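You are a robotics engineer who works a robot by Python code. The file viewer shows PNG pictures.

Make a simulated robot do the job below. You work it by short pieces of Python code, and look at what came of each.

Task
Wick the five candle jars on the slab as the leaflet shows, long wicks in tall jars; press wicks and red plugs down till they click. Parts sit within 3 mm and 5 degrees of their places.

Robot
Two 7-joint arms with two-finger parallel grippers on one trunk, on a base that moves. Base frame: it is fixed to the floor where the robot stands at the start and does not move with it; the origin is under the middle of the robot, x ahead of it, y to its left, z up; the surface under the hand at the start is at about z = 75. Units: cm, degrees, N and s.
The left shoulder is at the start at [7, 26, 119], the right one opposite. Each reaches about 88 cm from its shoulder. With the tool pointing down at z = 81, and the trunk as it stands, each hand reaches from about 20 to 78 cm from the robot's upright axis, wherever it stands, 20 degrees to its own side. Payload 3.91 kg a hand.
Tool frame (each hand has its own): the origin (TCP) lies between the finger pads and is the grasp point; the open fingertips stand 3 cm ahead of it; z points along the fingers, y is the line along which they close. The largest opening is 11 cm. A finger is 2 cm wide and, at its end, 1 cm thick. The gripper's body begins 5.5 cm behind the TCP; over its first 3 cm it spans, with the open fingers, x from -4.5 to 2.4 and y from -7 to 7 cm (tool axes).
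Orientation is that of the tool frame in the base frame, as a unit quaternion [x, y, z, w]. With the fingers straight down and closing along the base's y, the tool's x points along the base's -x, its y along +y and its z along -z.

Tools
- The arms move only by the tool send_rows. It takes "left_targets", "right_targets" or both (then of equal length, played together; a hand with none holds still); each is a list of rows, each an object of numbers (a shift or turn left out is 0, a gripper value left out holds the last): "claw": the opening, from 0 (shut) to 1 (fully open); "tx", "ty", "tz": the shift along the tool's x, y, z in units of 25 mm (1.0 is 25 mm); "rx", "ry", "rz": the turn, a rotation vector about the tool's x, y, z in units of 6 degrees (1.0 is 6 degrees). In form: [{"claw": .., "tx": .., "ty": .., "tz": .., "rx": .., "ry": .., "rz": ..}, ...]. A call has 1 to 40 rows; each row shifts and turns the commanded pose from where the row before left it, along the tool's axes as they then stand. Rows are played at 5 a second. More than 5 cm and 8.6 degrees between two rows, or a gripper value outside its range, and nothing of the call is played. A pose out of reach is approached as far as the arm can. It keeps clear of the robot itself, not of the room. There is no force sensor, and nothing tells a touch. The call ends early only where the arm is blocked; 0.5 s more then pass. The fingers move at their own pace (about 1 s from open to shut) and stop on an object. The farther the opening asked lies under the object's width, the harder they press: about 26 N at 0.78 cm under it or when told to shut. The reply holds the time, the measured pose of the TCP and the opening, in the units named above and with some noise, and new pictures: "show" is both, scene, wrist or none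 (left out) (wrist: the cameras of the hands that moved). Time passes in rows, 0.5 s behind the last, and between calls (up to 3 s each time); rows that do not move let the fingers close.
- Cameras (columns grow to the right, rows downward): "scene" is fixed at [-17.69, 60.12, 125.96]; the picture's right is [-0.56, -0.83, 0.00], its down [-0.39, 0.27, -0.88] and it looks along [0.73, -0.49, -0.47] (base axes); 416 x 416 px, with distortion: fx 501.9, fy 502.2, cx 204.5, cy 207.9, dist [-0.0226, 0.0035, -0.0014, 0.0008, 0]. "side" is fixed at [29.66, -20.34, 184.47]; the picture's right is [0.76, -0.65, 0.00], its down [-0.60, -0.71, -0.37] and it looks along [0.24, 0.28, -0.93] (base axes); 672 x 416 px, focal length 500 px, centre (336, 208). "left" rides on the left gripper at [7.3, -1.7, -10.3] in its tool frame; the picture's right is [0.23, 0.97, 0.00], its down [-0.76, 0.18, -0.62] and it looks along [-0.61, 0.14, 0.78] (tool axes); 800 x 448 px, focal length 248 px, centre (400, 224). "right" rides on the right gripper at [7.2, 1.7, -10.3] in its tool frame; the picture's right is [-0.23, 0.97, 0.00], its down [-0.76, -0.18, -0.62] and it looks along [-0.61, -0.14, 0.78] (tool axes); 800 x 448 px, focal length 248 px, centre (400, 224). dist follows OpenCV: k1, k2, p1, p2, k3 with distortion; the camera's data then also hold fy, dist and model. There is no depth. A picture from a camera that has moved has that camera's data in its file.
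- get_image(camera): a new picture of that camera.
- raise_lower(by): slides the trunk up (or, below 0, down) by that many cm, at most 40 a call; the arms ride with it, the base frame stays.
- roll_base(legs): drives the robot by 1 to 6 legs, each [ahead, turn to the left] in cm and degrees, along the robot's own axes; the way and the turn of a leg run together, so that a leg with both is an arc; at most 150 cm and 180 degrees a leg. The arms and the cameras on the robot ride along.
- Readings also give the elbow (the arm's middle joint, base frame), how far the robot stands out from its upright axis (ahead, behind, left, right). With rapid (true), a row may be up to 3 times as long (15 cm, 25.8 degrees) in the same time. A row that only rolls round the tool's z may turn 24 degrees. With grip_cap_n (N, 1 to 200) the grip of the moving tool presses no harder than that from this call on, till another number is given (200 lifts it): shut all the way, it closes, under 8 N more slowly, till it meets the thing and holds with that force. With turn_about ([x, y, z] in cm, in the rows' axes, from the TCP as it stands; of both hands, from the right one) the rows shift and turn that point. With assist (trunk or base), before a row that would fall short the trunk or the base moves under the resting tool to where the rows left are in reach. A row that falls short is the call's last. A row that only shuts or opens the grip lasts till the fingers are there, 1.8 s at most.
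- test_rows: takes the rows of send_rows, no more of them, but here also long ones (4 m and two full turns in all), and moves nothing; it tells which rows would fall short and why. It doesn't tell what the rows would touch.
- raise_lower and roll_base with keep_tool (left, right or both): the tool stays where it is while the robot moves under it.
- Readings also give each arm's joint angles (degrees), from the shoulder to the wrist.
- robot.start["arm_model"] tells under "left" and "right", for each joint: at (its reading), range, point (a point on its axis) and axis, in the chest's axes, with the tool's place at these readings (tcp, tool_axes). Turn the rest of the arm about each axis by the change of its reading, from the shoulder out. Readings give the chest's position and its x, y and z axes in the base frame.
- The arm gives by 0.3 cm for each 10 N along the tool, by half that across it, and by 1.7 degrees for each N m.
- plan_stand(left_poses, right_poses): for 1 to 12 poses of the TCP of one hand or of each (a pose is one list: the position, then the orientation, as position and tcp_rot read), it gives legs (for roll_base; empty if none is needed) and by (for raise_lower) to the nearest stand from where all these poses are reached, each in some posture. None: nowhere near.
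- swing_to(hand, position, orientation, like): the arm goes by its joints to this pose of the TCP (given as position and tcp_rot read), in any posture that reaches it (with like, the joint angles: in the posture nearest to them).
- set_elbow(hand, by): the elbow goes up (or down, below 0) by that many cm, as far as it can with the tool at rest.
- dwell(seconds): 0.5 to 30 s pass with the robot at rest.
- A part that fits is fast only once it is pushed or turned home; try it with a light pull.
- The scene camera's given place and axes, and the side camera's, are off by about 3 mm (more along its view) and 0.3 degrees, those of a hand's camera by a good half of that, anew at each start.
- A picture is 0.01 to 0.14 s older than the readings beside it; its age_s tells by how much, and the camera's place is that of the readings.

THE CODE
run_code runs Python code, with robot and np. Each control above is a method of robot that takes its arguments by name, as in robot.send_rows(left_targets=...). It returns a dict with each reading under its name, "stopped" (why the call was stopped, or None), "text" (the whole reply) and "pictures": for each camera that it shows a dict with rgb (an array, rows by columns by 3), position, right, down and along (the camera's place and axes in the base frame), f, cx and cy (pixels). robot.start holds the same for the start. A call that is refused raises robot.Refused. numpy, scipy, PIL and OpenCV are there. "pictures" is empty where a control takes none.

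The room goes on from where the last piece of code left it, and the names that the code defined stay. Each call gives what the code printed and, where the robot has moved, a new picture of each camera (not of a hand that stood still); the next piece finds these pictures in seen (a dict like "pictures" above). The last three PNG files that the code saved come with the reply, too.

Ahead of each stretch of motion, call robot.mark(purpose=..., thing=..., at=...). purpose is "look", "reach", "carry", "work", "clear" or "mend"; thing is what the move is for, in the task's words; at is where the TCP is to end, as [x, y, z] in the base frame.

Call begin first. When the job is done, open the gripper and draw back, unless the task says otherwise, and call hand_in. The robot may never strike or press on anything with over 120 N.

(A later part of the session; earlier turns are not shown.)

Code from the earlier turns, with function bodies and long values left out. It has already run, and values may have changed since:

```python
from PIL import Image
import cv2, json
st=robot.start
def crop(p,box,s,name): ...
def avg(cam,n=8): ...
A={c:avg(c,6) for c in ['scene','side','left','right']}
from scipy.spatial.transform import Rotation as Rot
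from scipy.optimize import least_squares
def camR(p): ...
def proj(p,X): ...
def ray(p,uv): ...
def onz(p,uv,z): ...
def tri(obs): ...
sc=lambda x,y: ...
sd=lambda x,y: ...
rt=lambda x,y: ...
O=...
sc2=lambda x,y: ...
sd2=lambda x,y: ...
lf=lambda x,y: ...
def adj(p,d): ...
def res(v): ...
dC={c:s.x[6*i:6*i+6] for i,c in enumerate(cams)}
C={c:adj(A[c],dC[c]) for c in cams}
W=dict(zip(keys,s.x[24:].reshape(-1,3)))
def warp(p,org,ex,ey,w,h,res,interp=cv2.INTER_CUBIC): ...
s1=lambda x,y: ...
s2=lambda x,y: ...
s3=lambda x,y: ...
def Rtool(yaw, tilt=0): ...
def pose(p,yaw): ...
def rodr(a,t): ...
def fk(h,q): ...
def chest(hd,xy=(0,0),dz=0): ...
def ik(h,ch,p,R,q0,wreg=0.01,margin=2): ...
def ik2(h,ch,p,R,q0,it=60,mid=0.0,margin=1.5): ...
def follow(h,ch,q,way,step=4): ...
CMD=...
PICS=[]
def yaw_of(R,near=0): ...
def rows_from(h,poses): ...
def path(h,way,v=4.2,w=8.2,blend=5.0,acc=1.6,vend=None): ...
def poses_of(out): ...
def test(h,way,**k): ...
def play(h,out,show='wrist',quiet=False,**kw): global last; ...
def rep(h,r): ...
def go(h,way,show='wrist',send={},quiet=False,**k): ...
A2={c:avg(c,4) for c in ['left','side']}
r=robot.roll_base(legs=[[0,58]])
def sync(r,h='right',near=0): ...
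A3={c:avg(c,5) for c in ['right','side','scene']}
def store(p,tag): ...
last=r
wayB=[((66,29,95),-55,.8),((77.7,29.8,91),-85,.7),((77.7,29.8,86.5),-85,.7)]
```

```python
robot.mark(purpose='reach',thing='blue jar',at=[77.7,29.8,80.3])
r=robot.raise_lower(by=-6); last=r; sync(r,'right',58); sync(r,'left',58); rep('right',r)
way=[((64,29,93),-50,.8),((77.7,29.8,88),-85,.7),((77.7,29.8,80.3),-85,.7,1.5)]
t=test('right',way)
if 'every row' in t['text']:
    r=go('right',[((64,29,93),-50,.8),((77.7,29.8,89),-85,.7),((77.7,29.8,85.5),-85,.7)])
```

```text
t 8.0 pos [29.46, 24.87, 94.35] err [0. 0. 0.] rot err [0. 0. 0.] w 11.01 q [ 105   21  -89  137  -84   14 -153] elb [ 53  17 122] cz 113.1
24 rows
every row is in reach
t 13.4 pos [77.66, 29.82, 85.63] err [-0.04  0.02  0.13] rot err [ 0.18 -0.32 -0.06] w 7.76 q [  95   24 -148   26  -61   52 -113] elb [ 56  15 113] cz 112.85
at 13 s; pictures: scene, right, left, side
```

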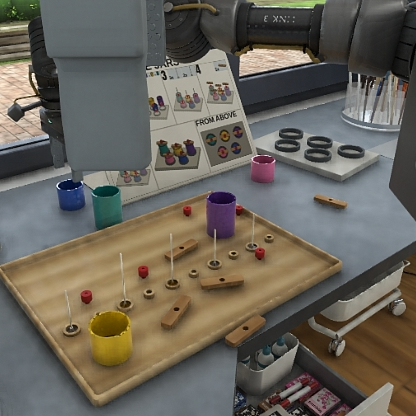

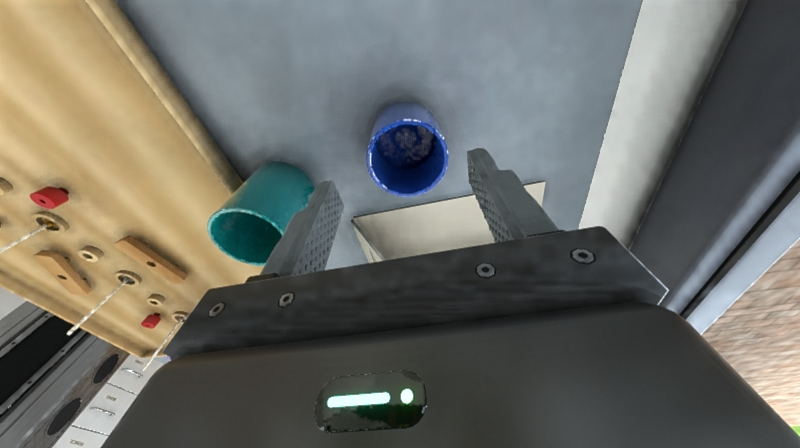

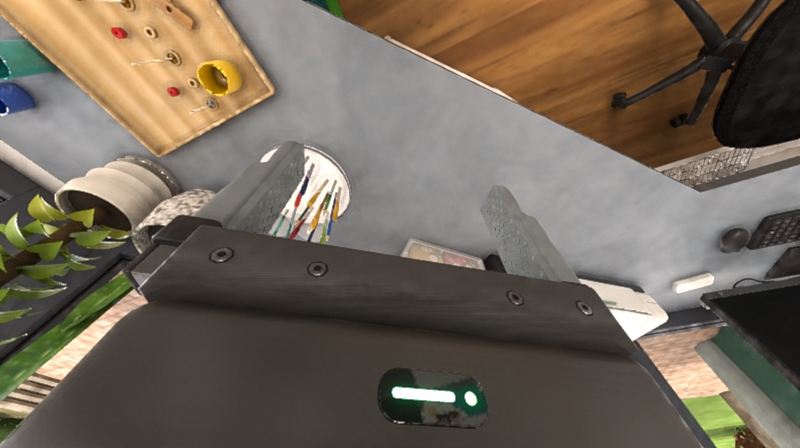

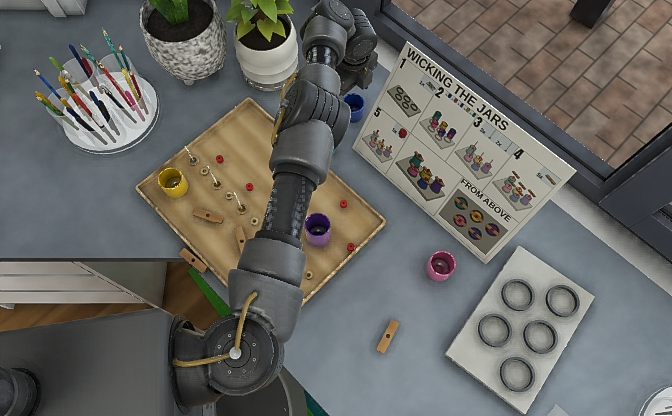

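```python
from scipy.ndimage import map_coordinates, gaussian_filter
def snap(tag,n=4):
    p=avg('right',n); return store(p,tag)
def ortho(p,c,z,size=9,res=.01,grid=1,circles=(),pts=()):
    # up = +x, left = +y
    t=warp(p,[c[0]+size/2,c[1]+size/2,z],[0,-1,0],[-1,0,0],size,size,res).copy()
    f=lambda x,y:(int(round((c[1]+size/2-y)/res*16-8)),int(round((c[0]+size/2-x)/res*16-8)))
    if grid:
        for x in np.arange(np.ceil((c[0]-size/2)/grid)*grid,c[0]+size/2,grid):
            yy=f(x,0)[1]//16; cv2.line(t,(0,yy),(14,yy),(255,255,0),1); cv2.putText(t,'%g'%round(x,2),(16,yy+4),0,.45,(255,255,0),1)
        for y in np.arange(np.ceil((c[1]-size/2)/grid)*grid,c[1]+size/2,grid):
            xx=f(0,y)[0]//16; cv2.line(t,(xx,0),(xx,14),(255,255,0),1); cv2.putText(t,'%g'%round(y,2),(xx-10,28),0,.45,(255,255,0),1)
    for x,y,r in circles:
        cv2.circle(t,f(x,y),int(r/res*16),(0,255,0),1,cv2.LINE_AA,4); cv2.circle(t,f(x,y),32,(0,255,0),1,cv2.LINE_AA,4)
    for x,y in pts: cv2.circle(t,f(x,y),32,(255,0,0),-1,cv2.LINE_AA,4)
    return t
def save(ims,name,cols=None):
    if not isinstance(ims,list): ims=[ims]
    cols=cols or len(ims); H=max(i.shape[0] for i in ims); Wd=max(i.shape[1] for i in ims); rws=-(-len(ims)//cols)
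    o=np.zeros((H*rws,Wd*cols,3),np.uint8)
    for k,i in enumerate(ims): o[k//cols*H:k//cols*H+i.shape[0],k%cols*Wd:k%cols*Wd+i.shape[1]]=i
    Image.fromarray(o).save(name)
p=snap('blue_pre'); print({k:v for k,v in p.items() if k not in('rgb','read')})
save([ortho(p,(77.7,29.8),80.15,circles=[(77.67,29.77,2.65)])],'a.png')
crop(p,(300,80,540,240),6,'b.png')
```

```text
{'position': array([78.63, 37.12, 96.11]), 'right': array([ 0.99, -0.14,  0.01]), 'down': array([-0.12, -0.78,  0.62]), 'along': array([-0.08, -0.61, -0.79]), 'f': 248.5, 'cx': 400.0, 'cy': 224.0, 'age_s': 0.014, 't': None, 'tag': 'blue_pre', 'cmd': (array([77.7, 29.8, 85.5]), -85.0)}
at 13 s; pictures: a.png, b.png
```

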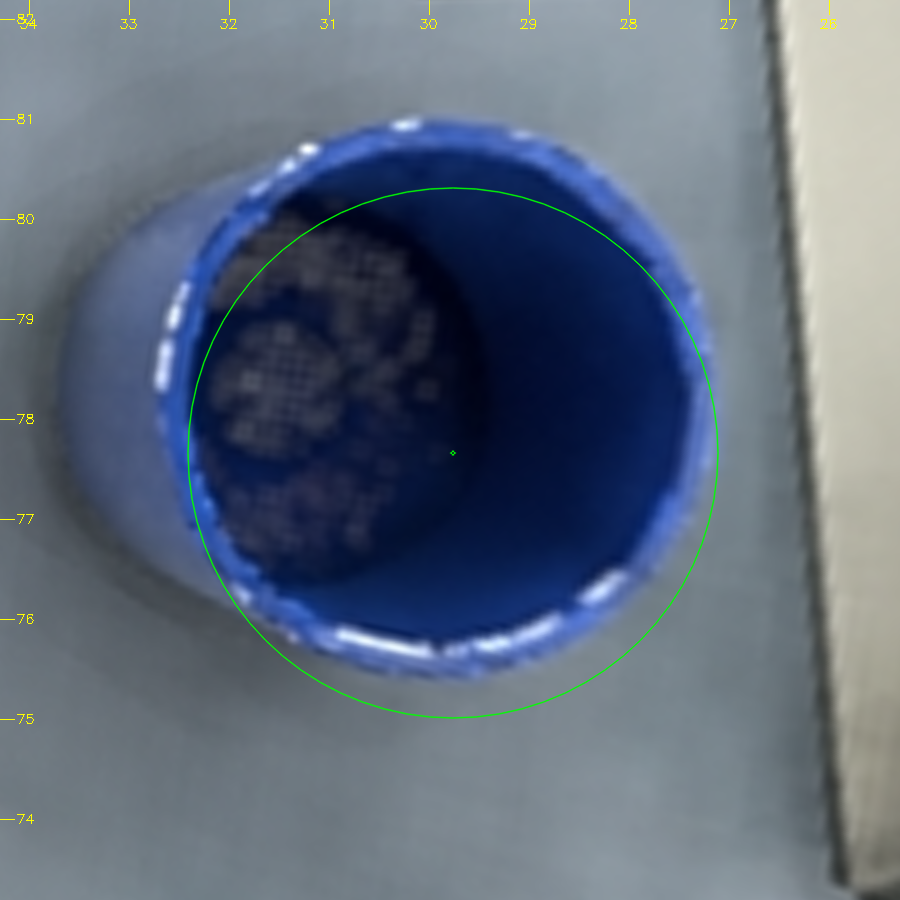

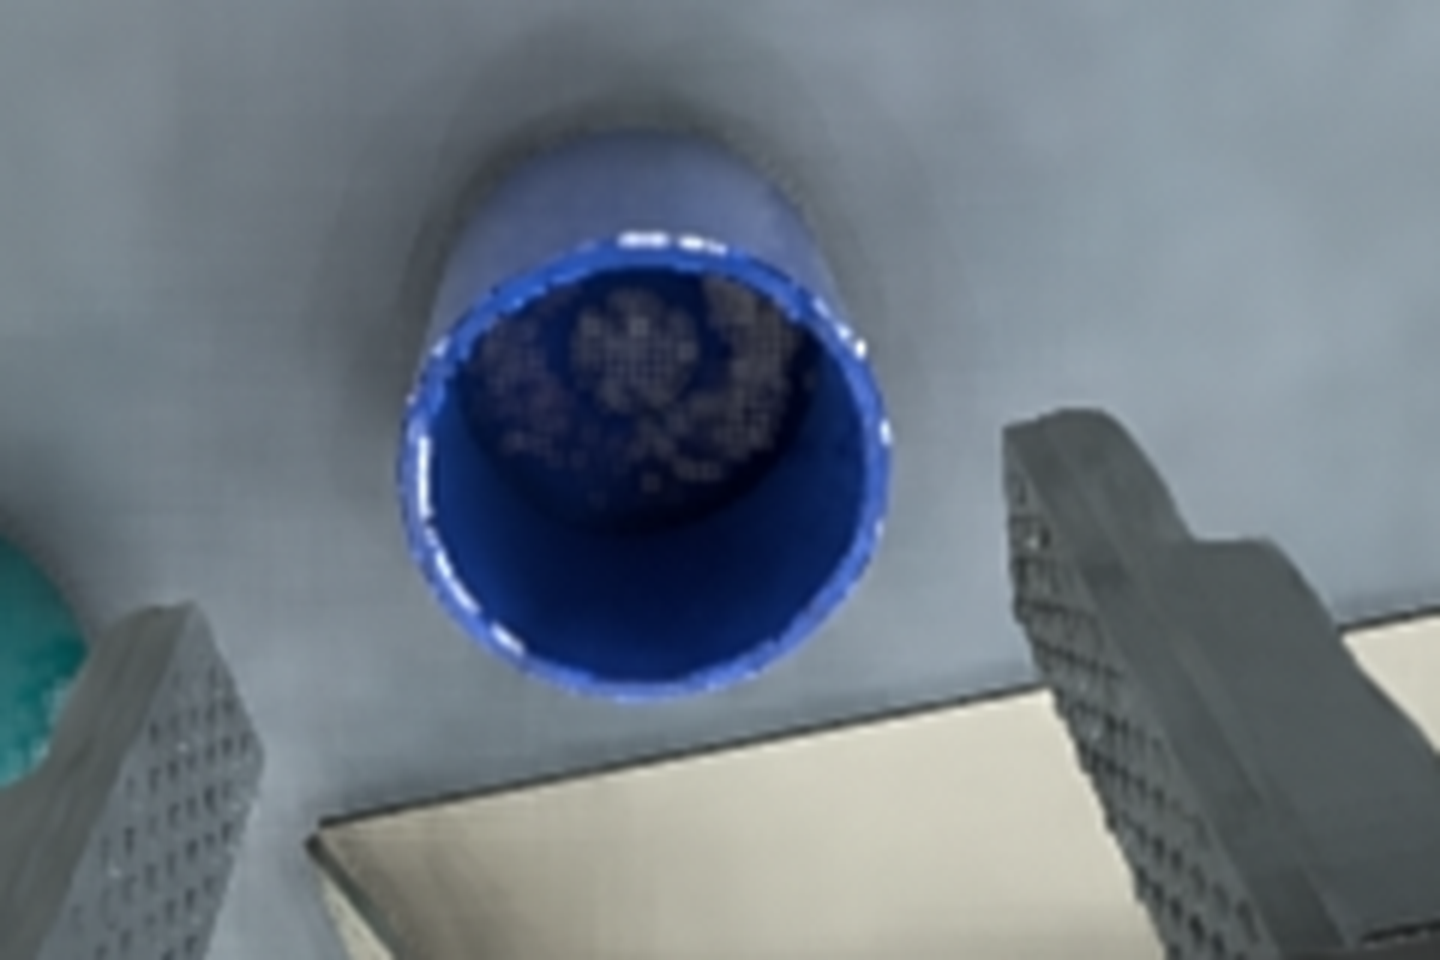

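```python
def samp(p,X,order=3,img=None):
    uv=proj(p,X.reshape(-1,3))-.5
    im=p['rgb'] if img is None else img
    if 'f32' not in p or img is not None: f32=im.astype(np.float32)
    else: f32=p['f32']
    n=len(uv); m=int(np.ceil(n/1000))*1000; uv2=np.zeros((m,2),np.float32); uv2[:n]=uv
    o=cv2.remap(f32,uv2[:,0].reshape(-1,1000),uv2[:,1].reshape(-1,1000),cv2.INTER_CUBIC).reshape(m,-1)[:n]
    return o.reshape(X.shape[:-1]+(-1,))
LUM=np.array([.3,.55,.15])
def darkspot(p,c,z,r,it=4,ch=LUM,k=1.45):
    c=np.array(c[:2],float)
    for i in range(it):
        g=np.linspace(-k*r,k*r,61); dx,dy=np.meshgrid(g,g); rr=np.hypot(dx,dy)
        v=samp(p,np.stack([c[0]+dx,c[1]+dy,0*dx+z],-1))@ch
        bg=np.median(v[(rr>(k-.2)*r)&(rr<k*r)]); lo=np.percentile(v[rr<r],15)
        w=np.clip(((bg-v)/(bg-lo+1e-6)-.25)/.4,0,1)*(rr<k*r)
        if w.sum()<5: return None,0,0
        c=c+np.array([(w*dx).sum(),(w*dy).sum()])/w.sum()
    return c,np.sqrt(w.sum()/np.pi)*(g[1]-g[0]),bg-lo
def fitcircle(p,c,z,r,span=.25,sign=0,ch=None,arcs=None,fixr=False,it=3,n=120,ret=False):
    c=np.array(c[:2],float); r0=r
    a=np.linspace(0,360,n,endpoint=False)
    if arcs is not None: a=a[np.any([((a-lo)%360)<=(hi-lo) for lo,hi in arcs],0)]
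    U=np.stack([np.cos(np.radians(a)),np.sin(np.radians(a))],1)
    for i in range(it):
        s=np.linspace(-span,span,51); X=c+U[:,None,:]*(r+s)[None,:,None]
        v=samp(p,np.concatenate([X,np.full(X.shape[:2]+(1,),z)],-1))
        g=np.gradient(gaussian_filter(v,(0,1.5,0),mode='nearest'),axis=1)
        g=np.linalg.norm(g,axis=2) if (ch is None and sign==0) else (g@(LUM if ch is None else np.array(ch)))*(sign or 1)
        j=np.argmax(g,1); ok=(j>1)&(j<49); gm=g.max(1); ok&=gm>.25*np.median(gm)
        w=np.clip(g-.6*gm[:,None],0,None)*(np.abs(np.arange(51)[None]-j[:,None])<10)
        e=(w*s).sum(1)/(w.sum(1)+1e-9); E=(c+U*(r+e)[:,None])[ok]
        f=least_squares(lambda x:np.hypot(*(E-x[:2]).T)-(r0 if fixr else x[2]),np.r_[c,r],loss='cauchy',f_scale=.02)
        c=f.x[:2]; r=r0 if fixr else f.x[2]; span=max(span*.7,.1)
    out=(c,r,float(np.median(np.abs(f.fun))),len(E))
    return out+(E,) if ret else out
W['ring1']=W['ring2']*2-W['ring3']
FE={**{'plug%d'%i:.2 for i in range(1,6)},**{'bar'+k:.42 for k in 'ABCDE'},**{'ring%d'%i:.42 for i in range(1,6)}}
VIEWS={'r0':A['right'],'r1':A3['right'],'r2':PICS[-1],'l0':A['left'],'l1':A2['left'],'s0':C['side'],'s1':adj(A3['side'],dC['side']),'c0':C['scene']}
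OB=[]; tiles=[]
for vn,pp in VIEWS.items():
    for k,rr in FE.items():
        uv=proj(pp,W[k])[0]; H_,W_=pp['rgb'].shape[:2]
        if not(6<uv[0]<W_-6 and 6<uv[1]<H_-6) or (W[k]-pp['position'])@pp['along']<1: continue
        ch=np.array([1.,0,0]) if 'plug' in k else LUM
        c,r_,con=darkspot(pp,W[k],W[k][2],rr if vn[0]=='r' else rr*1.25,ch=ch,k=2.2 if 'plug' in k else 1.6)
        if c is None or con<20: continue
        t=ortho(pp,W[k],W[k][2],size=3,res=.025,grid=0,circles=[(c[0],c[1],r_)]); cv2.putText(t,'%d %s %s'%(len(OB),vn,k),(2,12),0,.4,(255,255,255),1); tiles.append(t)
        OB.append((vn,k,proj(pp,np.r_[c,W[k][2]])[0]))
save(tiles,'a.png',13)
```

```text
at 13 s; pictures: a.png
```

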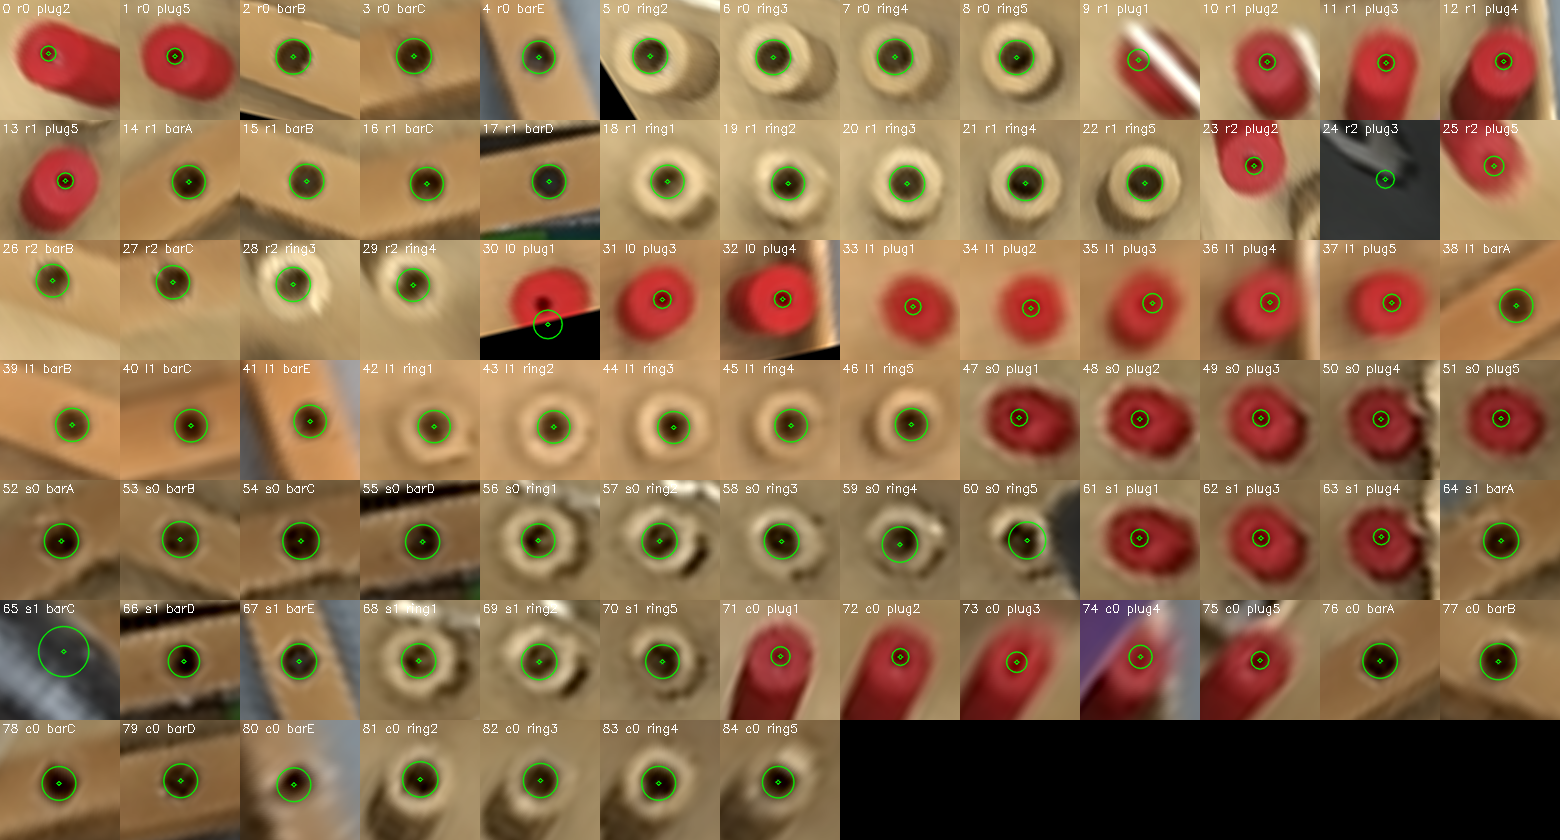

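```python
OBS=[o for i,o in enumerate(OB) if i not in (9,24,25,30,60,65,59)]
RAW={'r0':A['right'],'r1':A3['right'],'r2':PICS[-1],'l0':A['left'],'l1':A2['left'],'s0':A['side'],'s1':A3['side'],'c0':A['scene']}
# manual points for the far side, from before
for k in ['pink','slabNL','S_nl','S_fr','S_mr','S_nr','S_fl','trayNL','trayNR','trayFL','yellow','purple','w4top','w5top']:
    for c,uv in O[k].items():
        if not(k=='S_fl' and c=='left'): OBS.append(({'scene':'c0','side':'s0','left':'l0','right':'r0'}[c],k,uv))
tiles=[]
W['teal'][2]=82.6
for vn,k,c0 in [('r2','blue',(78.2,29.95)),('r2','teal',(66.0,26.8)),('l0','teal',None),('l0','blue',None),('s0','blue',None),('s0','teal',None),('r1','purple',None),('r1','yellow',None),('r0','teal',None),('c0','blue',None),('c0','teal',None)]:
    pp=VIEWS[vn]; z=W[k][2]; c,r_,e,n=fitcircle(pp,c0 or W[k],z,2.5,span=.5,sign=1); print(vn,k,c,r_,e,n)
    t=ortho(pp,W[k],z,size=8,res=.025,grid=0,circles=[(c[0],c[1],r_)]); cv2.putText(t,vn+k,(2,12),0,.4,(255,255,255),1); tiles.append(t)
    if vn!='c0': OBS.append((vn,k,proj(pp,np.r_[c,z])[0]))
save(tiles,'a.png',4)
def mount(p,d):
    R=camR(p); q=dict(p); q['position']=p['position']+R.T@d[:3]
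    q['right'],q['down'],q['along']=Rot.from_rotvec(np.radians(d[3:6])).as_matrix().T@R
    if len(d)>6: q['f']=p['f']*(1+d[6]); 
    return q
GR=[['plug%d'%i for i in range(1,6)],['barA','barB','barC'],['ring1','ring2','ring3','ring4','ring5'],['S_fl','S_nl','S_fr','S_mr','S_nr'],['barD','barE'],['trayFL','trayNL','trayNR'],['pink','blue']]
def bundle(OBS,RAW,W,verbose=True,pv=(.02,.03)):
    keys=sorted({o[1] for o in OBS}); vs=sorted({o[0] for o in OBS if o[0][0] in 'rl'}); ki={k:i for i,k in enumerate(keys)}
    by={v:([ki[o[1]] for o in OBS if o[0]==v],np.array([o[2] for o in OBS if o[0]==v])) for v in {o[0] for o in OBS}}
    def un(x): return dict(zip('rlsc',x[:24].reshape(4,6))),dict(zip(vs,x[24:24+6*len(vs)].reshape(-1,6))),x[24+6*len(vs):].reshape(-1,3)
    def f(x,det=False):
        M,V,X=un(x); r=[];D={}
        for v,(ii,uv) in by.items():
            e=proj(mount(RAW[v],M[v[0]]+V.get(v,0)),X[ii])-uv; D[v]=(ii,e); r.append(e.ravel()/.2)
        if det: return D
        for c in 'rlsc':
            s=1 if c in 'sc' else .6; r.append(M[c]/np.array([.2,.2,.35,.2,.2,.2])/s)
        for v in vs: r.append(V[v]/np.repeat(pv,3))
        for g in GR:
            z=np.array([X[ki[k],2] for k in g if k in ki]); 
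            if len(z)>1: r.append((z-z.mean())/.02)
        return np.concatenate(r)
    s=least_squares(f,np.r_[np.zeros(24+6*len(vs)),np.array([W[k] for k in keys]).ravel()],loss='soft_l1',x_scale=.1,max_nfev=40)
    M,V,X=un(s.x); cov=np.linalg.pinv(s.jac.T@s.jac)
    if verbose:
        for i,c in enumerate('rlsc'): print(c,np.round(M[c],3).tolist(),'+-',np.round(np.sqrt(np.diag(cov))[6*i:6*i+6],3).tolist())
        D=f(s.x,True)
        for v in sorted(D): print(v,'rms',np.sqrt((D[v][1]**2).mean()).round(2),np.round(V[v],3).tolist() if v in V else '',[(keys[i],e.round(1).tolist()) for i,e in zip(*D[v]) if np.abs(e).max()>.6])
    return M,V,dict(zip(keys,X))
M,V,X=bundle(OBS,RAW,W)
for k in X: print(k,X[k],X[k]-W[k])
```

```text
r2 blue [78.24 29.94] 2.4924197422879537 0.020562367710488028 120
r2 teal [66.18 26.73] 2.5187908596495703 0.017767443119979465 94
l0 teal [65.77 26.58] 2.470413147243738 0.023191999840106448 120
l0 blue [77.69 29.82] 2.4775302551788725 0.05792517281668941 120
s0 blue [77.78 29.76] 2.570110534248495 0.06817008058556295 120
s0 teal [65.86 26.51] 2.4852245512524247 0.057227680255873103 120
r1 purple [50.18  9.96] 2.457624409169697 0.019102532523140425 120
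r1 yellow [32.26 41.06] 2.46097895097175 0.01977743352995809 120
r0 teal [66.06 26.77] 2.467326548407308 0.0480711018314135 120
c0 blue [77.64 29.81] 2.4508059619734657 0.04215863485931526 118
c0 teal [65.87 26.57] 2.498057574531559 0.04188948341196297 120
r [-0.028, 0.033, 0.208, -0.09, -0.088, -0.13] +- [0.035, 0.085, 0.106, 0.066, 0.043, 0.04]
l [-0.034, 0.113, 0.108, -0.199, 0.011, 0.098] +- [0.074, 0.118, 0.126, 0.115, 0.075, 0.075]
s [0.034, 0.168, 0.066, 0.21, 0.113, -0.019] +- [0.16, 0.219, 0.151, 0.11, 0.08, 0.055]
c [0.401, -0.115, 0.386, 0.18, -0.07, -0.175] +- [0.13, 0.145, 0.128, 0.074, 0.076, 0.081]
c0 rms 0.13  []
l0 rms 0.15 [-0.031, -0.004, 0.003, 0.004, -0.042, -0.027] []
l1 rms 0.1 [0.026, 0.007, -0.002, -0.011, 0.045, 0.044] []
r0 rms 0.08 [0.004, -0.005, 0.008, -0.005, -0.002, -0.005] []
r1 rms 0.07 [-0.0, 0.019, -0.033, -0.013, -0.019, -0.001] []
r2 rms 0.08 [-0.004, -0.009, 0.013, 0.013, 0.015, 0.0] []
s0 rms 0.14  []
s1 rms 0.1  []
S_fl [ 74.25 -28.71  78.14] [ 0.38 -0.18  0.04]
S_fr [ 80.57 -35.79  78.14] [ 0.31 -0.07 -0.  ]
S_mr [ 71.25 -37.69  78.14] [ 0.29 -0.07 -0.  ]
S_nl [ 64.96 -30.62  78.14] [ 0.27 -0.07 -0.  ]
S_nr [ 62.01 -39.5   78.14] [ 0.28 -0.07 -0.  ]
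barA [33.99 29.9  76.79] [ 0.2  -0.13 -0.14]
barB [36.22 19.86 76.8 ] [ 0.21 -0.09 -0.12]
barC [48.15 20.34 76.79] [ 0.22 -0.09 -0.14]
barD [25.32 23.45 76.25] [ 0.2  -0.16 -0.16]
barE [ 47.33 -16.96  76.25] [ 0.27 -0.09 -0.15]
blue [78.15 29.79 80.02] [ 0.48  0.01 -0.12]
pink [ 65.98 -13.36  80.03] [ 0.3  -0.05 -0.12]
plug1 [44.51 40.   77.31] [ 0.24 -0.08 -0.1 ]
plug2 [45.56 29.46 77.31] [ 0.22 -0.07 -0.09]
plug3 [59.68 11.86 77.3 ] [ 0.3  -0.09 -0.1 ]
plug4 [54.11  2.87 77.3 ] [ 0.29 -0.07 -0.08]
plug5 [39.09  9.57 77.3 ] [ 0.24 -0.09 -0.1 ]
purple [50.51 10.01 82.94] [ 0.2  -0.06 -0.11]
ring1 [39.88 40.01 76.3 ] [ 0.2  -0.08 -0.11]
ring2 [40.61 31.04 76.3 ] [ 0.19 -0.1  -0.11]
ring3 [41.34 22.08 76.3 ] [ 0.17 -0.1  -0.11]
ring4 [42.09 13.12 76.3 ] [ 0.2  -0.09 -0.11]
ring5 [42.84  4.16 76.29] [ 0.21 -0.09 -0.11]
slabNL [ 53.9  -27.39  76.82] [ 0.3  -0.11 -0.16]
teal [66.1  26.55 82.47] [ 0.43 -0.07 -0.13]
trayFL [60.14 49.54 76.66] [ 0.22  0.01 -0.1 ]
trayNL [25.23 46.56 76.65] [ 0.17 -0.11 -0.11]
trayNR [29.21 -0.43 76.67] [ 0.23 -0.1  -0.12]
w4top [41.74 17.5  82.86] [ 0.19 -0.09 -0.11]
w5top [42.5   8.59 82.88] [ 0.2  -0.08 -0.12]
yellow [32.5  41.16 80.43] [ 0.17 -0.1  -0.13]
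at 13 s; pictures: a.png
```

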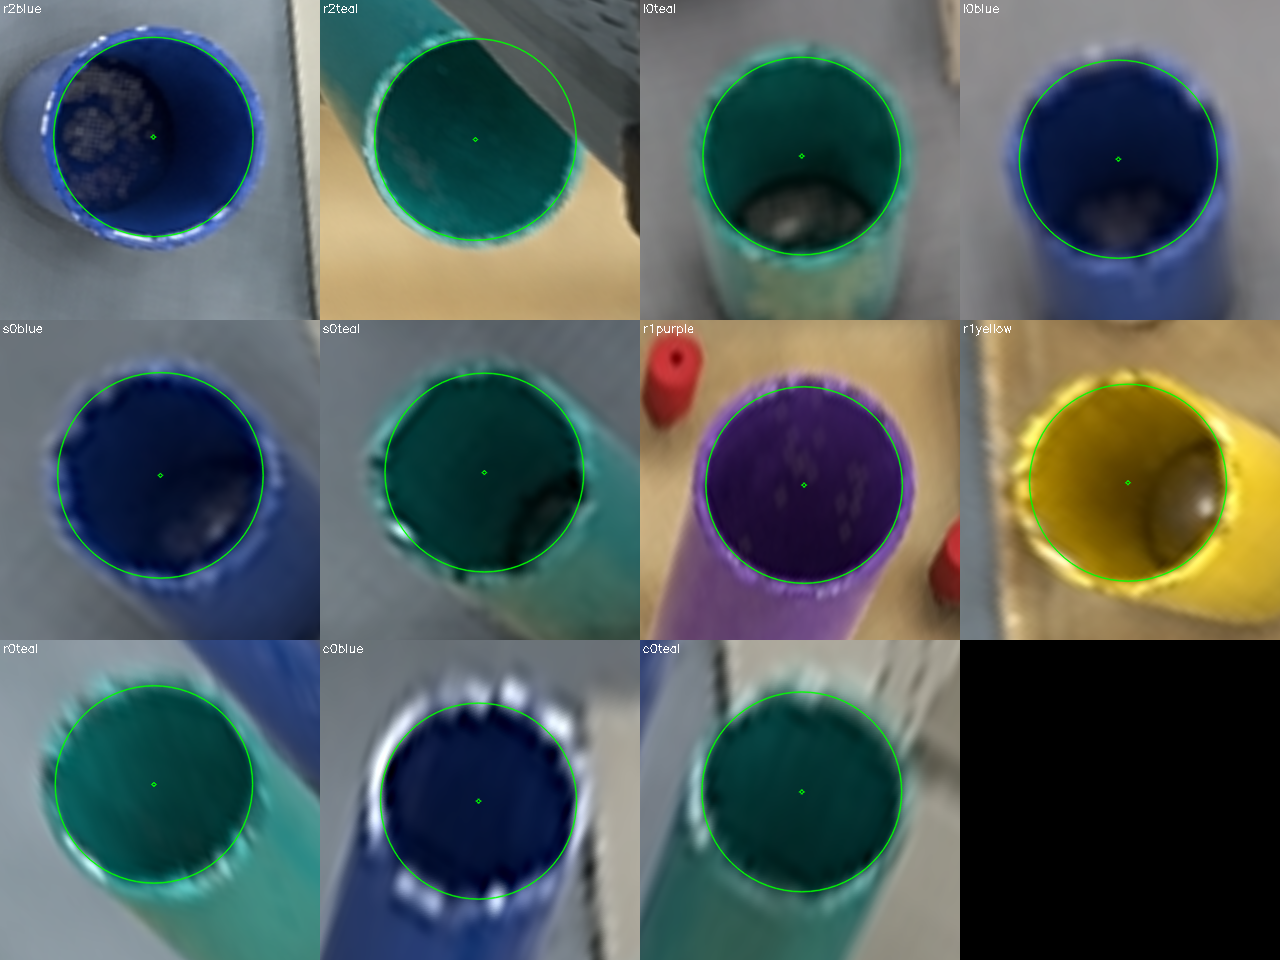

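```python
W.update(X); MR=M['r'].copy()
def cal(p): return mount(p,MR)
def grip(h,claw,show='wrist',n=1,**kw):
    c=CMD[h]; return play(h,np.array([np.r_[c['p'],c['yaw'],claw]]*n),show=show,**kw)
def tool_xyz(p,X):
    # X in the tool frame of picture p
    return toolpose(p)[1].T@(np.array(X)-toolpose(p)[0])
R0=Rot.from_quat(st['right_tcp_rot']).as_matrix(); pr=st['pictures']['right']
CAM_R=camR(pr)@R0; CAM_T=R0.T@(pr['position']-np.array(st['right_position'])); print(CAM_R,CAM_T)
def toolpose(p):
    q=p.get('raw',p); R=camR(q).T@CAM_R; return q['position']-R@CAM_T,R
def cal(p):
    q=mount(p,MR); q['raw']={k:p[k] for k in('position','right','down','along')}; return q
way=[((78.15,29.79,83.6),-85,.7,1.5),((78.15,29.79,80.2),-85,.7,1.5)]
t=test('right',way)
if 'every row' in t['text']:
    out=path('right',way); out=np.vstack([out,np.r_[out[-1][:4],0.]])
    r=play('right',out)
    p=snap('blue_grip'); print(toolpose(p))
```

```text
[[-0.23  0.97  0.  ]
 [-0.76 -0.18 -0.62]
 [-0.61 -0.14  0.78]] [  7.3    1.74 -10.39]
5 rows
right hand would fall short: row 2 (row 2: joint 3 at its end (1 is at the shoulder); short by 1.3 cm and 0.0 degrees; another posture of the arm reaches the last pose; with assist the robot looks for a place from which the rows are in reach)
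at 13 s; pictures: scene, side
```

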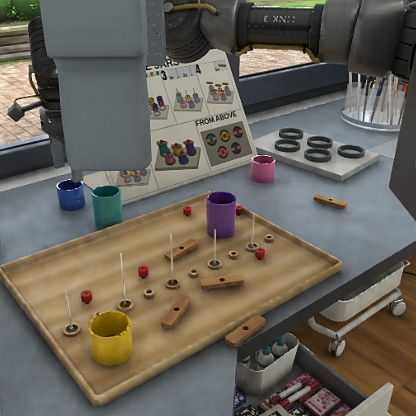

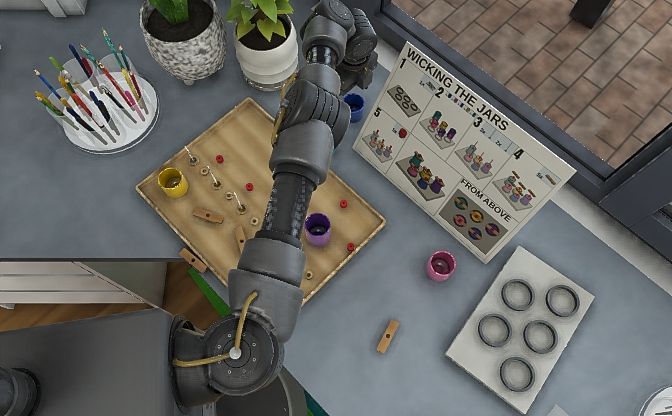

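```python
q=np.array(last['right_joint angles'])
for j4 in [2,10,15,20,26,35,45,60,133,144]:
    q2=q.copy(); q2[3]=j4; t_,R_,P_,_=fk('right',q2); print(j4,np.linalg.norm(P_[5]-P_[1]).round(2),end='; ')
print()
print(last['chest position'],last['chest axes'])
test('right',[((78.15,29.79,85.5),-85,.7,1.5)])
test('right',[((78.15,29.79,87.5),-85,.7,1.5)])
```

```text
2 65.3; 10 65.5; 15 65.47; 20 65.32; 26 64.98; 35 64.15; 45 62.79; 60 59.89; 133 33.75; 144 28.71; 
[-1.23, 0.72, 112.85] [[0.526, 0.8505, 0.0001], [-0.8504, 0.526, -0.012], [-0.0103, 0.0062, 0.9999]]
1 rows
right hand would fall short: row 1 (row 1: joint 3 at its end (1 is at the shoulder); short by 0.5 cm and 0.0 degrees; another posture of the arm reaches the last pose; with assist the robot looks for a place from which the rows are in reach)
3 rows
right hand would fall short: row 2 (row 2: joint 3 at its end (1 is at the shoulder); short by 1.1 cm and 0.0 degrees; another posture of the arm reaches the last pose; with assist the robot looks for a place from which the rows are in reach)
at 13 s; pictures: scene, side
```

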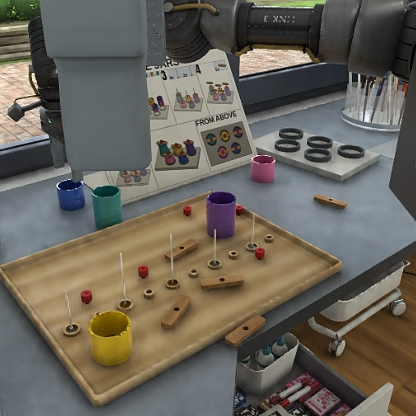

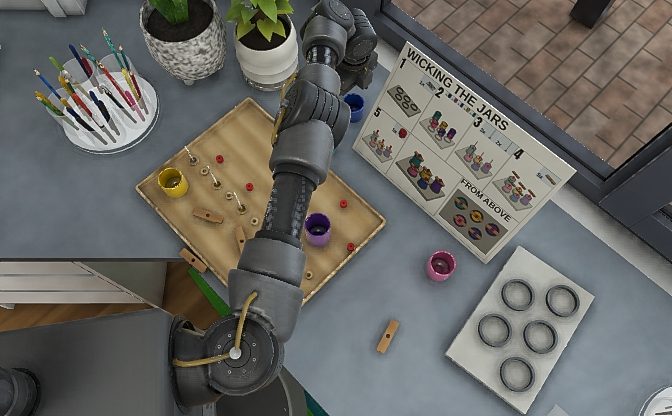

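```python
robot.mark(purpose='reach',thing='blue jar',at=[77.7,29.8,80.2])
r=robot.raise_lower(by=-5.4); last=r; sync(r,'right',-85); rep('right',r); print(r['stopped'])
p=cal(snap('blue_low',2)); print(toolpose(p)[0])
c,r_,e,n=fitcircle(p,W['blue'],80.02,2.5,span=.4,sign=1); print(c,r_,e,n,tool_xyz(p,np.r_[c,80.02]))
```

```text
t 14.7 pos [77.7, 29.87, 80.42] err [0. 0. 0.] rot err [0. 0. 0.] w 7.76 q [  95   24 -148   27  -61   51 -112] elb [ 56  15 108] cz 107.69
None
[77.58 29.78 80.26]
[78.28 29.85] 2.5967255741641906 0.03426618204262244 120 [0.01 0.7  0.25]
at 15 s; pictures: scene, right, left, side
```

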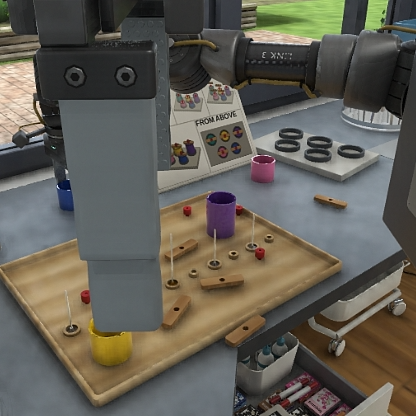

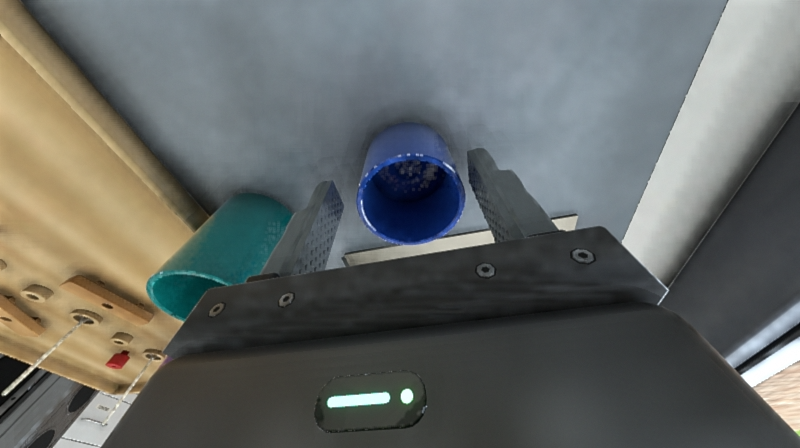

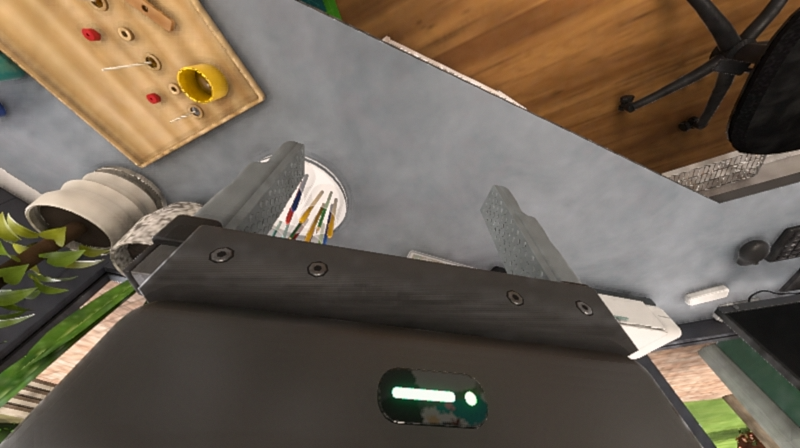

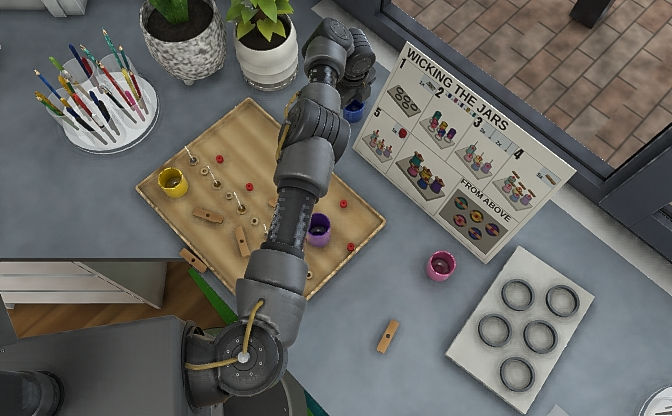

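```python
for i in range(4):
    g=robot.get_image(camera='right'); pp=g['pictures']['right']; print(toolpose(pp)[0],pp['age_s'],pp['along'].round(4).tolist())
print(g['text'])
p=cal(snap('blue_low',4))
c,r_,e,n=fitcircle(p,W['blue'],80.02,2.5,span=.3,sign=1); print(c,r_,e,n,tool_xyz(p,np.r_[c,80.02]))
save([ortho(p,W['blue'],80.02,size=10,circles=[(c[0],c[1],r_)])],'a.png')
```

```text
[77.58 29.78 80.26] 0.015 [-0.0823, -0.6134, -0.7854]
[77.58 29.78 80.26] 0.015 [-0.0823, -0.6134, -0.7854]
[77.58 29.78 80.26] 0.015 [-0.0823, -0.6134, -0.7854]
[77.58 29.78 80.26] 0.015 [-0.0823, -0.6134, -0.7854]
taken
[78.28 29.85] 2.597961194682865 0.03414783342948735 120 [0.01 0.7  0.25]
at 15 s; pictures: a.png
```

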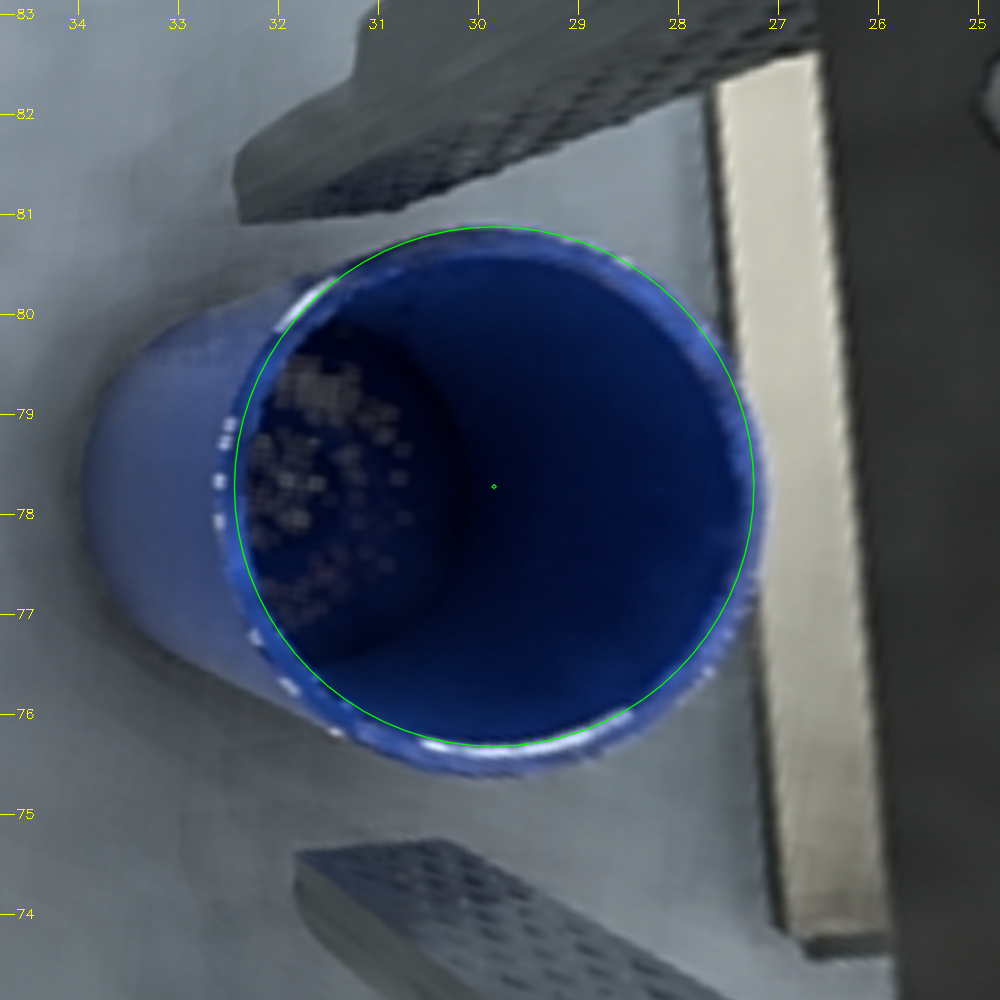

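```python
def settled(h='right'):
    pp=robot.get_image(camera='right')['pictures']['right']; t,R=toolpose(pp); return t,Rot.from_matrix(R)
def resync(near):
    t,R=settled(); y=yaw_of(R,near); CMD['right'].update(p=t,R=Rtool(y),yaw=y); print('sync',t,y,np.degrees((R*Rtool(y).inv()).as_rotvec()))
resync(-85)
r=grip('right',0.0,show='none')
p=cal(snap('blue_grip',3)); print(toolpose(p)[0])
robot.mark(purpose='carry',thing='blue jar',at=[65.0,-30.6,82.2])
r=robot.raise_lower(by=11.4); last=r; print(r['stopped'],r['right_gripper_width'],r['chest position']); resync(-85)
```

```text
sync [77.58 29.78 80.26] -84.91143801418369 [ 0.18 -0.41 -0.  ]
t 16.7 pos [77.74, 29.89, 80.38] err [0.16 0.11 0.12] rot err [ 0.18 -0.48  0.02] w 5.39 q [  94   24 -148   25  -61   52 -114] elb [ 56  15 108] cz 107.64
[77.62 29.68 80.14]
None 5.39 [-1.27, 0.79, 119.06]
sync [77.72 29.85 91.33] -84.78750248851365 [ 0.35 -0.48 -0.  ]
at 19 s; pictures: scene, right, left, side
```

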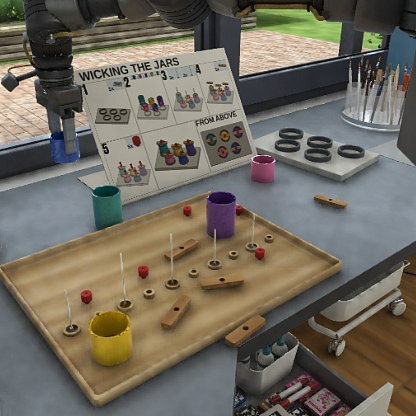

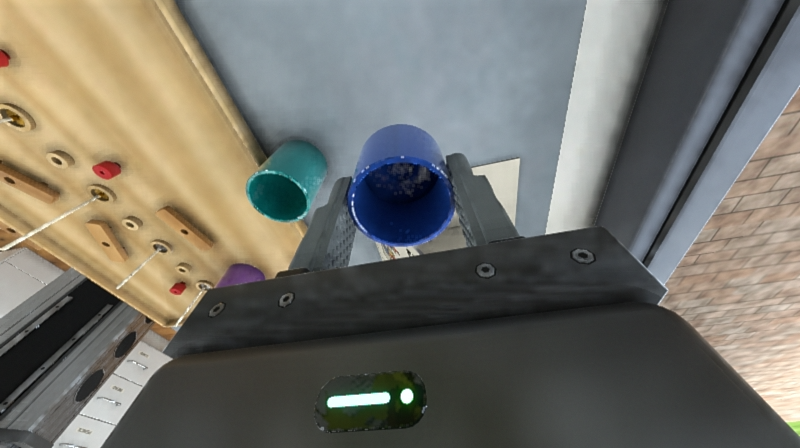

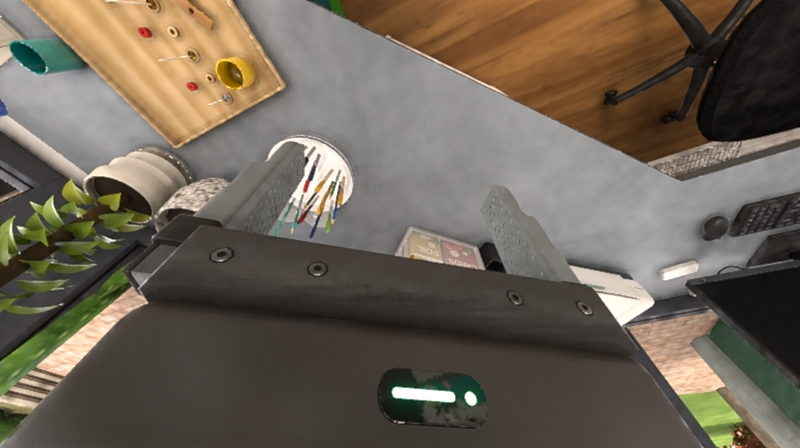

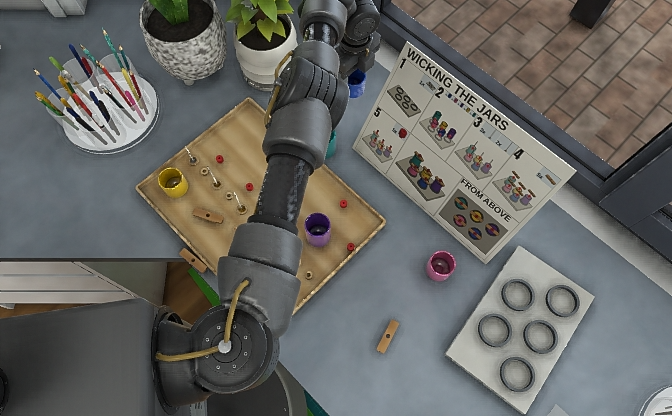

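```python
def rel(pp,rd):
    R=camR(pp).T@CAM_R; return R.T@(pp['position']-np.array(rd['right_position']))
print('start',rel(pr,st), A['right']['position'])
for p_ in PICS: print(p_['tag'],rel(p_,p_['read']),p_['read']['time_s'])
print('seen',rel(seen['right'],last),seen['right']['position'], last['right_position'], last['right_tcp_rot'])
print(robot.get_image(camera='right').keys(), [k for k in dir(robot) if not k.startswith('_')])
import glob; print(glob.glob('*')[:30])
```

```text
start [  7.3    1.74 -10.39] [ 29.39 -10.26 110.85]
turn58 [  7.25   1.8  -10.22] 6.7
blue_pre [  7.22   1.68 -10.45] 13.4
blue_low [  7.22   1.61 -10.24] 14.7
blue_low [  7.22   1.61 -10.24] 14.7
blue_grip [  7.1    1.6  -10.15] 16.7
seen [  7.37   1.74 -10.35] [ 78.7   37.21 101.78] [77.72, 29.78, 91.38] [0.675, 0.738, 0.004, 0.001]
dict_keys(['stopped', 'text', 'taken', 'pictures']) ['Refused', 'start']
['now.json', 'a.png', 'c.png', 'printed.txt', 'pics', 'b.png']
at 19 s; pictures: none, as the robot has not moved
```

```python
pa=[p_ for p_ in PICS if p_['tag']=='blue_low'][-1]; pb=[p_ for p_ in PICS if p_['tag']=='blue_grip'][-1]
def feat(p,k,z=None,r=None):
    z=W[k][2] if z is None else z
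    if k in('teal','purple','yellow','pink','blue'): c=fitcircle(p,W[k],z,2.48,span=.25,sign=1)[0]
    else: c=darkspot(p,W[k],z,FE[k],ch=np.array([1.,0,0]) if 'plug' in k else LUM,k=2.2 if 'plug' in k else 1.6)[0]
    return c
ga=cv2.cvtColor(pa['rgb'],cv2.COLOR_RGB2GRAY); gb=cv2.cvtColor(pb['rgb'],cv2.COLOR_RGB2GRAY)
pts=np.float32([[38,294],[85,318],[103,296],[120,360],[152,280],[152,356],[255,195],[345,258],[18,322],[577,216]])
nx,stt,er=cv2.calcOpticalFlowPyrLK(ga,gb,pts,None,winSize=(17,17),maxLevel=1)
for u,v in zip(pts,nx):
    Xw=onz(pa,u,76.3); print(u,'obs',v-u,'pred from picture poses',proj(pb,Xw)[0]-u)
for p_ in (pa,pb): print(p_['position'],p_['along'].round(4).tolist(),p_['right'].round(4).tolist(),p_['read']['right_position'],p_['read']['right_tcp_rot'])
```

```text
[ 38. 294.] obs [-2.25  0.36] pred from picture poses [-3.82  0.42]
[ 85. 318.] obs [-1.72  0.47] pred from picture poses [-3.16  0.61]
[103. 296.] obs [-1.25  0.5 ] pred from picture poses [-3.18  0.48]
[120. 360.] obs [-1.55  0.39] pred from picture poses [-2.53  0.82]
[152. 280.] obs [-1.17  0.53] pred from picture poses [-2.84  0.4 ]
[152. 356.] obs [-1.25  0.51] pred from picture poses [-2.32  0.82]
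[255. 195.] obs [-7.42  0.69] pred from picture poses [-2.31 -0.29]
[345. 258.] obs [-21.08  -7.31] pred from picture poses [-1.24  0.38]
[ 18. 322.] obs [-2.12  0.14] pred from picture poses [-3.73  0.59]
[577. 216.] obs [-0.77  0.53] pred from picture poses [0.64 0.23]
[78.59 37.17 90.69] [-0.0823, -0.6134, -0.7854] [0.99, -0.1408, 0.0061] [77.7, 29.87, 80.42] [0.676, 0.737, 0.004, 0.0]
[78.62 37.06 90.57] [-0.0814, -0.6128, -0.7861] [0.9902, -0.1396, 0.0063] [77.74, 29.89, 80.38] [0.675, 0.738, 0.004, 0.002]
at 19 s; pictures: none, as the robot has not moved
```

```python
D=[]
for i in range(8):
    r=robot.dwell(seconds=0.5); pp=robot.get_image(camera='right')['pictures']['right']
    t,R=toolpose(pp); D.append((r,pp))
    g=cv2.cvtColor(pp['rgb'],cv2.COLOR_RGB2GRAY)
    if i==0: g0=g; pts=cv2.goodFeaturesToTrack(g0[:300,:240],20,.05,10)
    nx,_,_=cv2.calcOpticalFlowPyrLK(g0,g,pts,None,winSize=(17,17),maxLevel=1)
    print(r['time_s'],r['right_position'],r['right_tcp_rot'],t,np.degrees((Rot.from_matrix(R)*Rtool(-85).inv()).as_rotvec()),np.median((nx-pts)[:,0],0),r['right_gripper_width'])
last=r
```

```text
19.3 [77.66, 29.8, 91.28] [0.675, 0.738, 0.004, 0.001] [77.88 29.8  91.42] [ 0.25 -0.5   0.14] [0. 0.] 5.39
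19.8 [77.66, 29.79, 91.29] [0.674, 0.739, 0.005, 0.001] [77.88 29.8  91.43] [ 0.25 -0.51  0.15] [-0.13 -0.03] 5.39
20.3 [77.66, 29.78, 91.29] [0.675, 0.738, 0.005, 0.002] [77.88 29.79 91.43] [ 0.25 -0.51  0.14] [-0.05 -0.09] 5.39
20.8 [77.66, 29.78, 91.29] [0.675, 0.738, 0.005, 0.002] [77.89 29.79 91.43] [ 0.25 -0.51  0.14] [-0.18 -0.11] 5.39
21.3 [77.67, 29.78, 91.29] [0.675, 0.738, 0.005, 0.002] [77.89 29.78 91.43] [ 0.24 -0.51  0.14] [-0.11 -0.12] 5.39
21.8 [77.67, 29.78, 91.29] [0.675, 0.738, 0.005, 0.002] [77.89 29.79 91.43] [ 0.24 -0.51  0.14] [-0.19 -0.11] 5.39
22.3 [77.67, 29.78, 91.29] [0.675, 0.738, 0.005, 0.002] [77.89 29.79 91.43] [ 0.24 -0.51  0.14] [-0.11 -0.13] 5.39
22.8 [77.67, 29.78, 91.29] [0.675, 0.738, 0.005, 0.002] [77.89 29.78 91.44] [ 0.24 -0.51  0.14] [-0.23 -0.09] 5.39
at 23 s; pictures: scene, side
```

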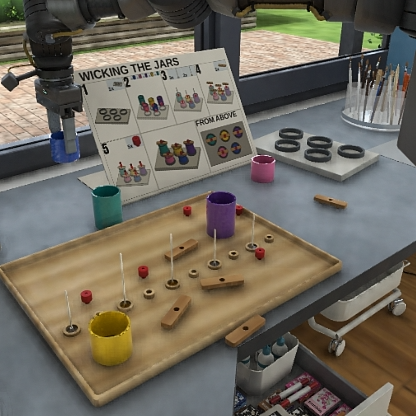

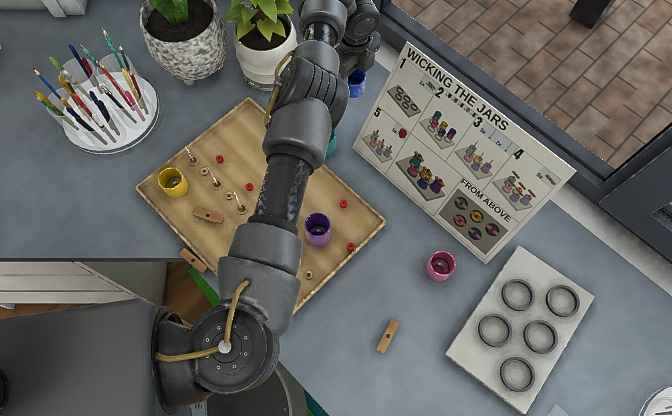

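```python
CMD['right'].update(p=np.array([77.72,29.8,91.33]),yaw=-85.,R=Rtool(-85))
way=[((70,29,93),-105,0),((60,23,93),-135,0)]
t=test('right',way)
if 'every row' in t['text']:
    r=go('right',way,show='none')
    r=robot.roll_base(legs=[[0,-15]]); last=r; print(r['text'])
    resync(-150)
```

```text
9 rows
every row is in reach
t 25.0 pos [60.0, 22.93, 93.03] err [ 0.   -0.07  0.03] rot err [ 0.49 -0.29 -0.23] w 5.39 q [ 106   51 -117  100  -74    8  -28] elb [ 63  -1 125] cz 119.0
time_s: 27.0
left_position: [12.35, 50.13, 129.67]
left_tcp_rot: [-0.368, 0.93, 0.0, 0.001]
left_gripper_width: 11.01
left_joint angles: [160.9, 20.6, -132.6, 98.3, -79.5, 60.8, 146.7]
left_elbow: [-10.28, 41.41, 152.48]
right_position: [63.86, 6.54, 93.05]
right_tcp_rot: [0.966, 0.257, 0.005, -0.001]
right_gripper_width: 5.39
right_joint angles: [105.9, 52.2, -117.3, 99.3, -72.8, 7.7, -30.7]
right_elbow: [60.15, -17.77, 124.33]
trunk travel left (down, up): [-69.8, 24.2]
robot x, y, heading: [-0.01, -0.07, 43.1]
stands out: [60.4, 28.4, 48.5, 59.5]
chest position: [-1.92, 2.09, 119.1]
chest axes: [[0.7295, 0.684, 0.0004], [-0.6838, 0.7293, -0.0226], [-0.0158, 0.0162, 0.9997]]
sync [63.9   6.53 92.92] -150.14198569931727 [ 0.14 -0.3  -0.  ]
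at 27 s; pictures: scene, right, left, side
```

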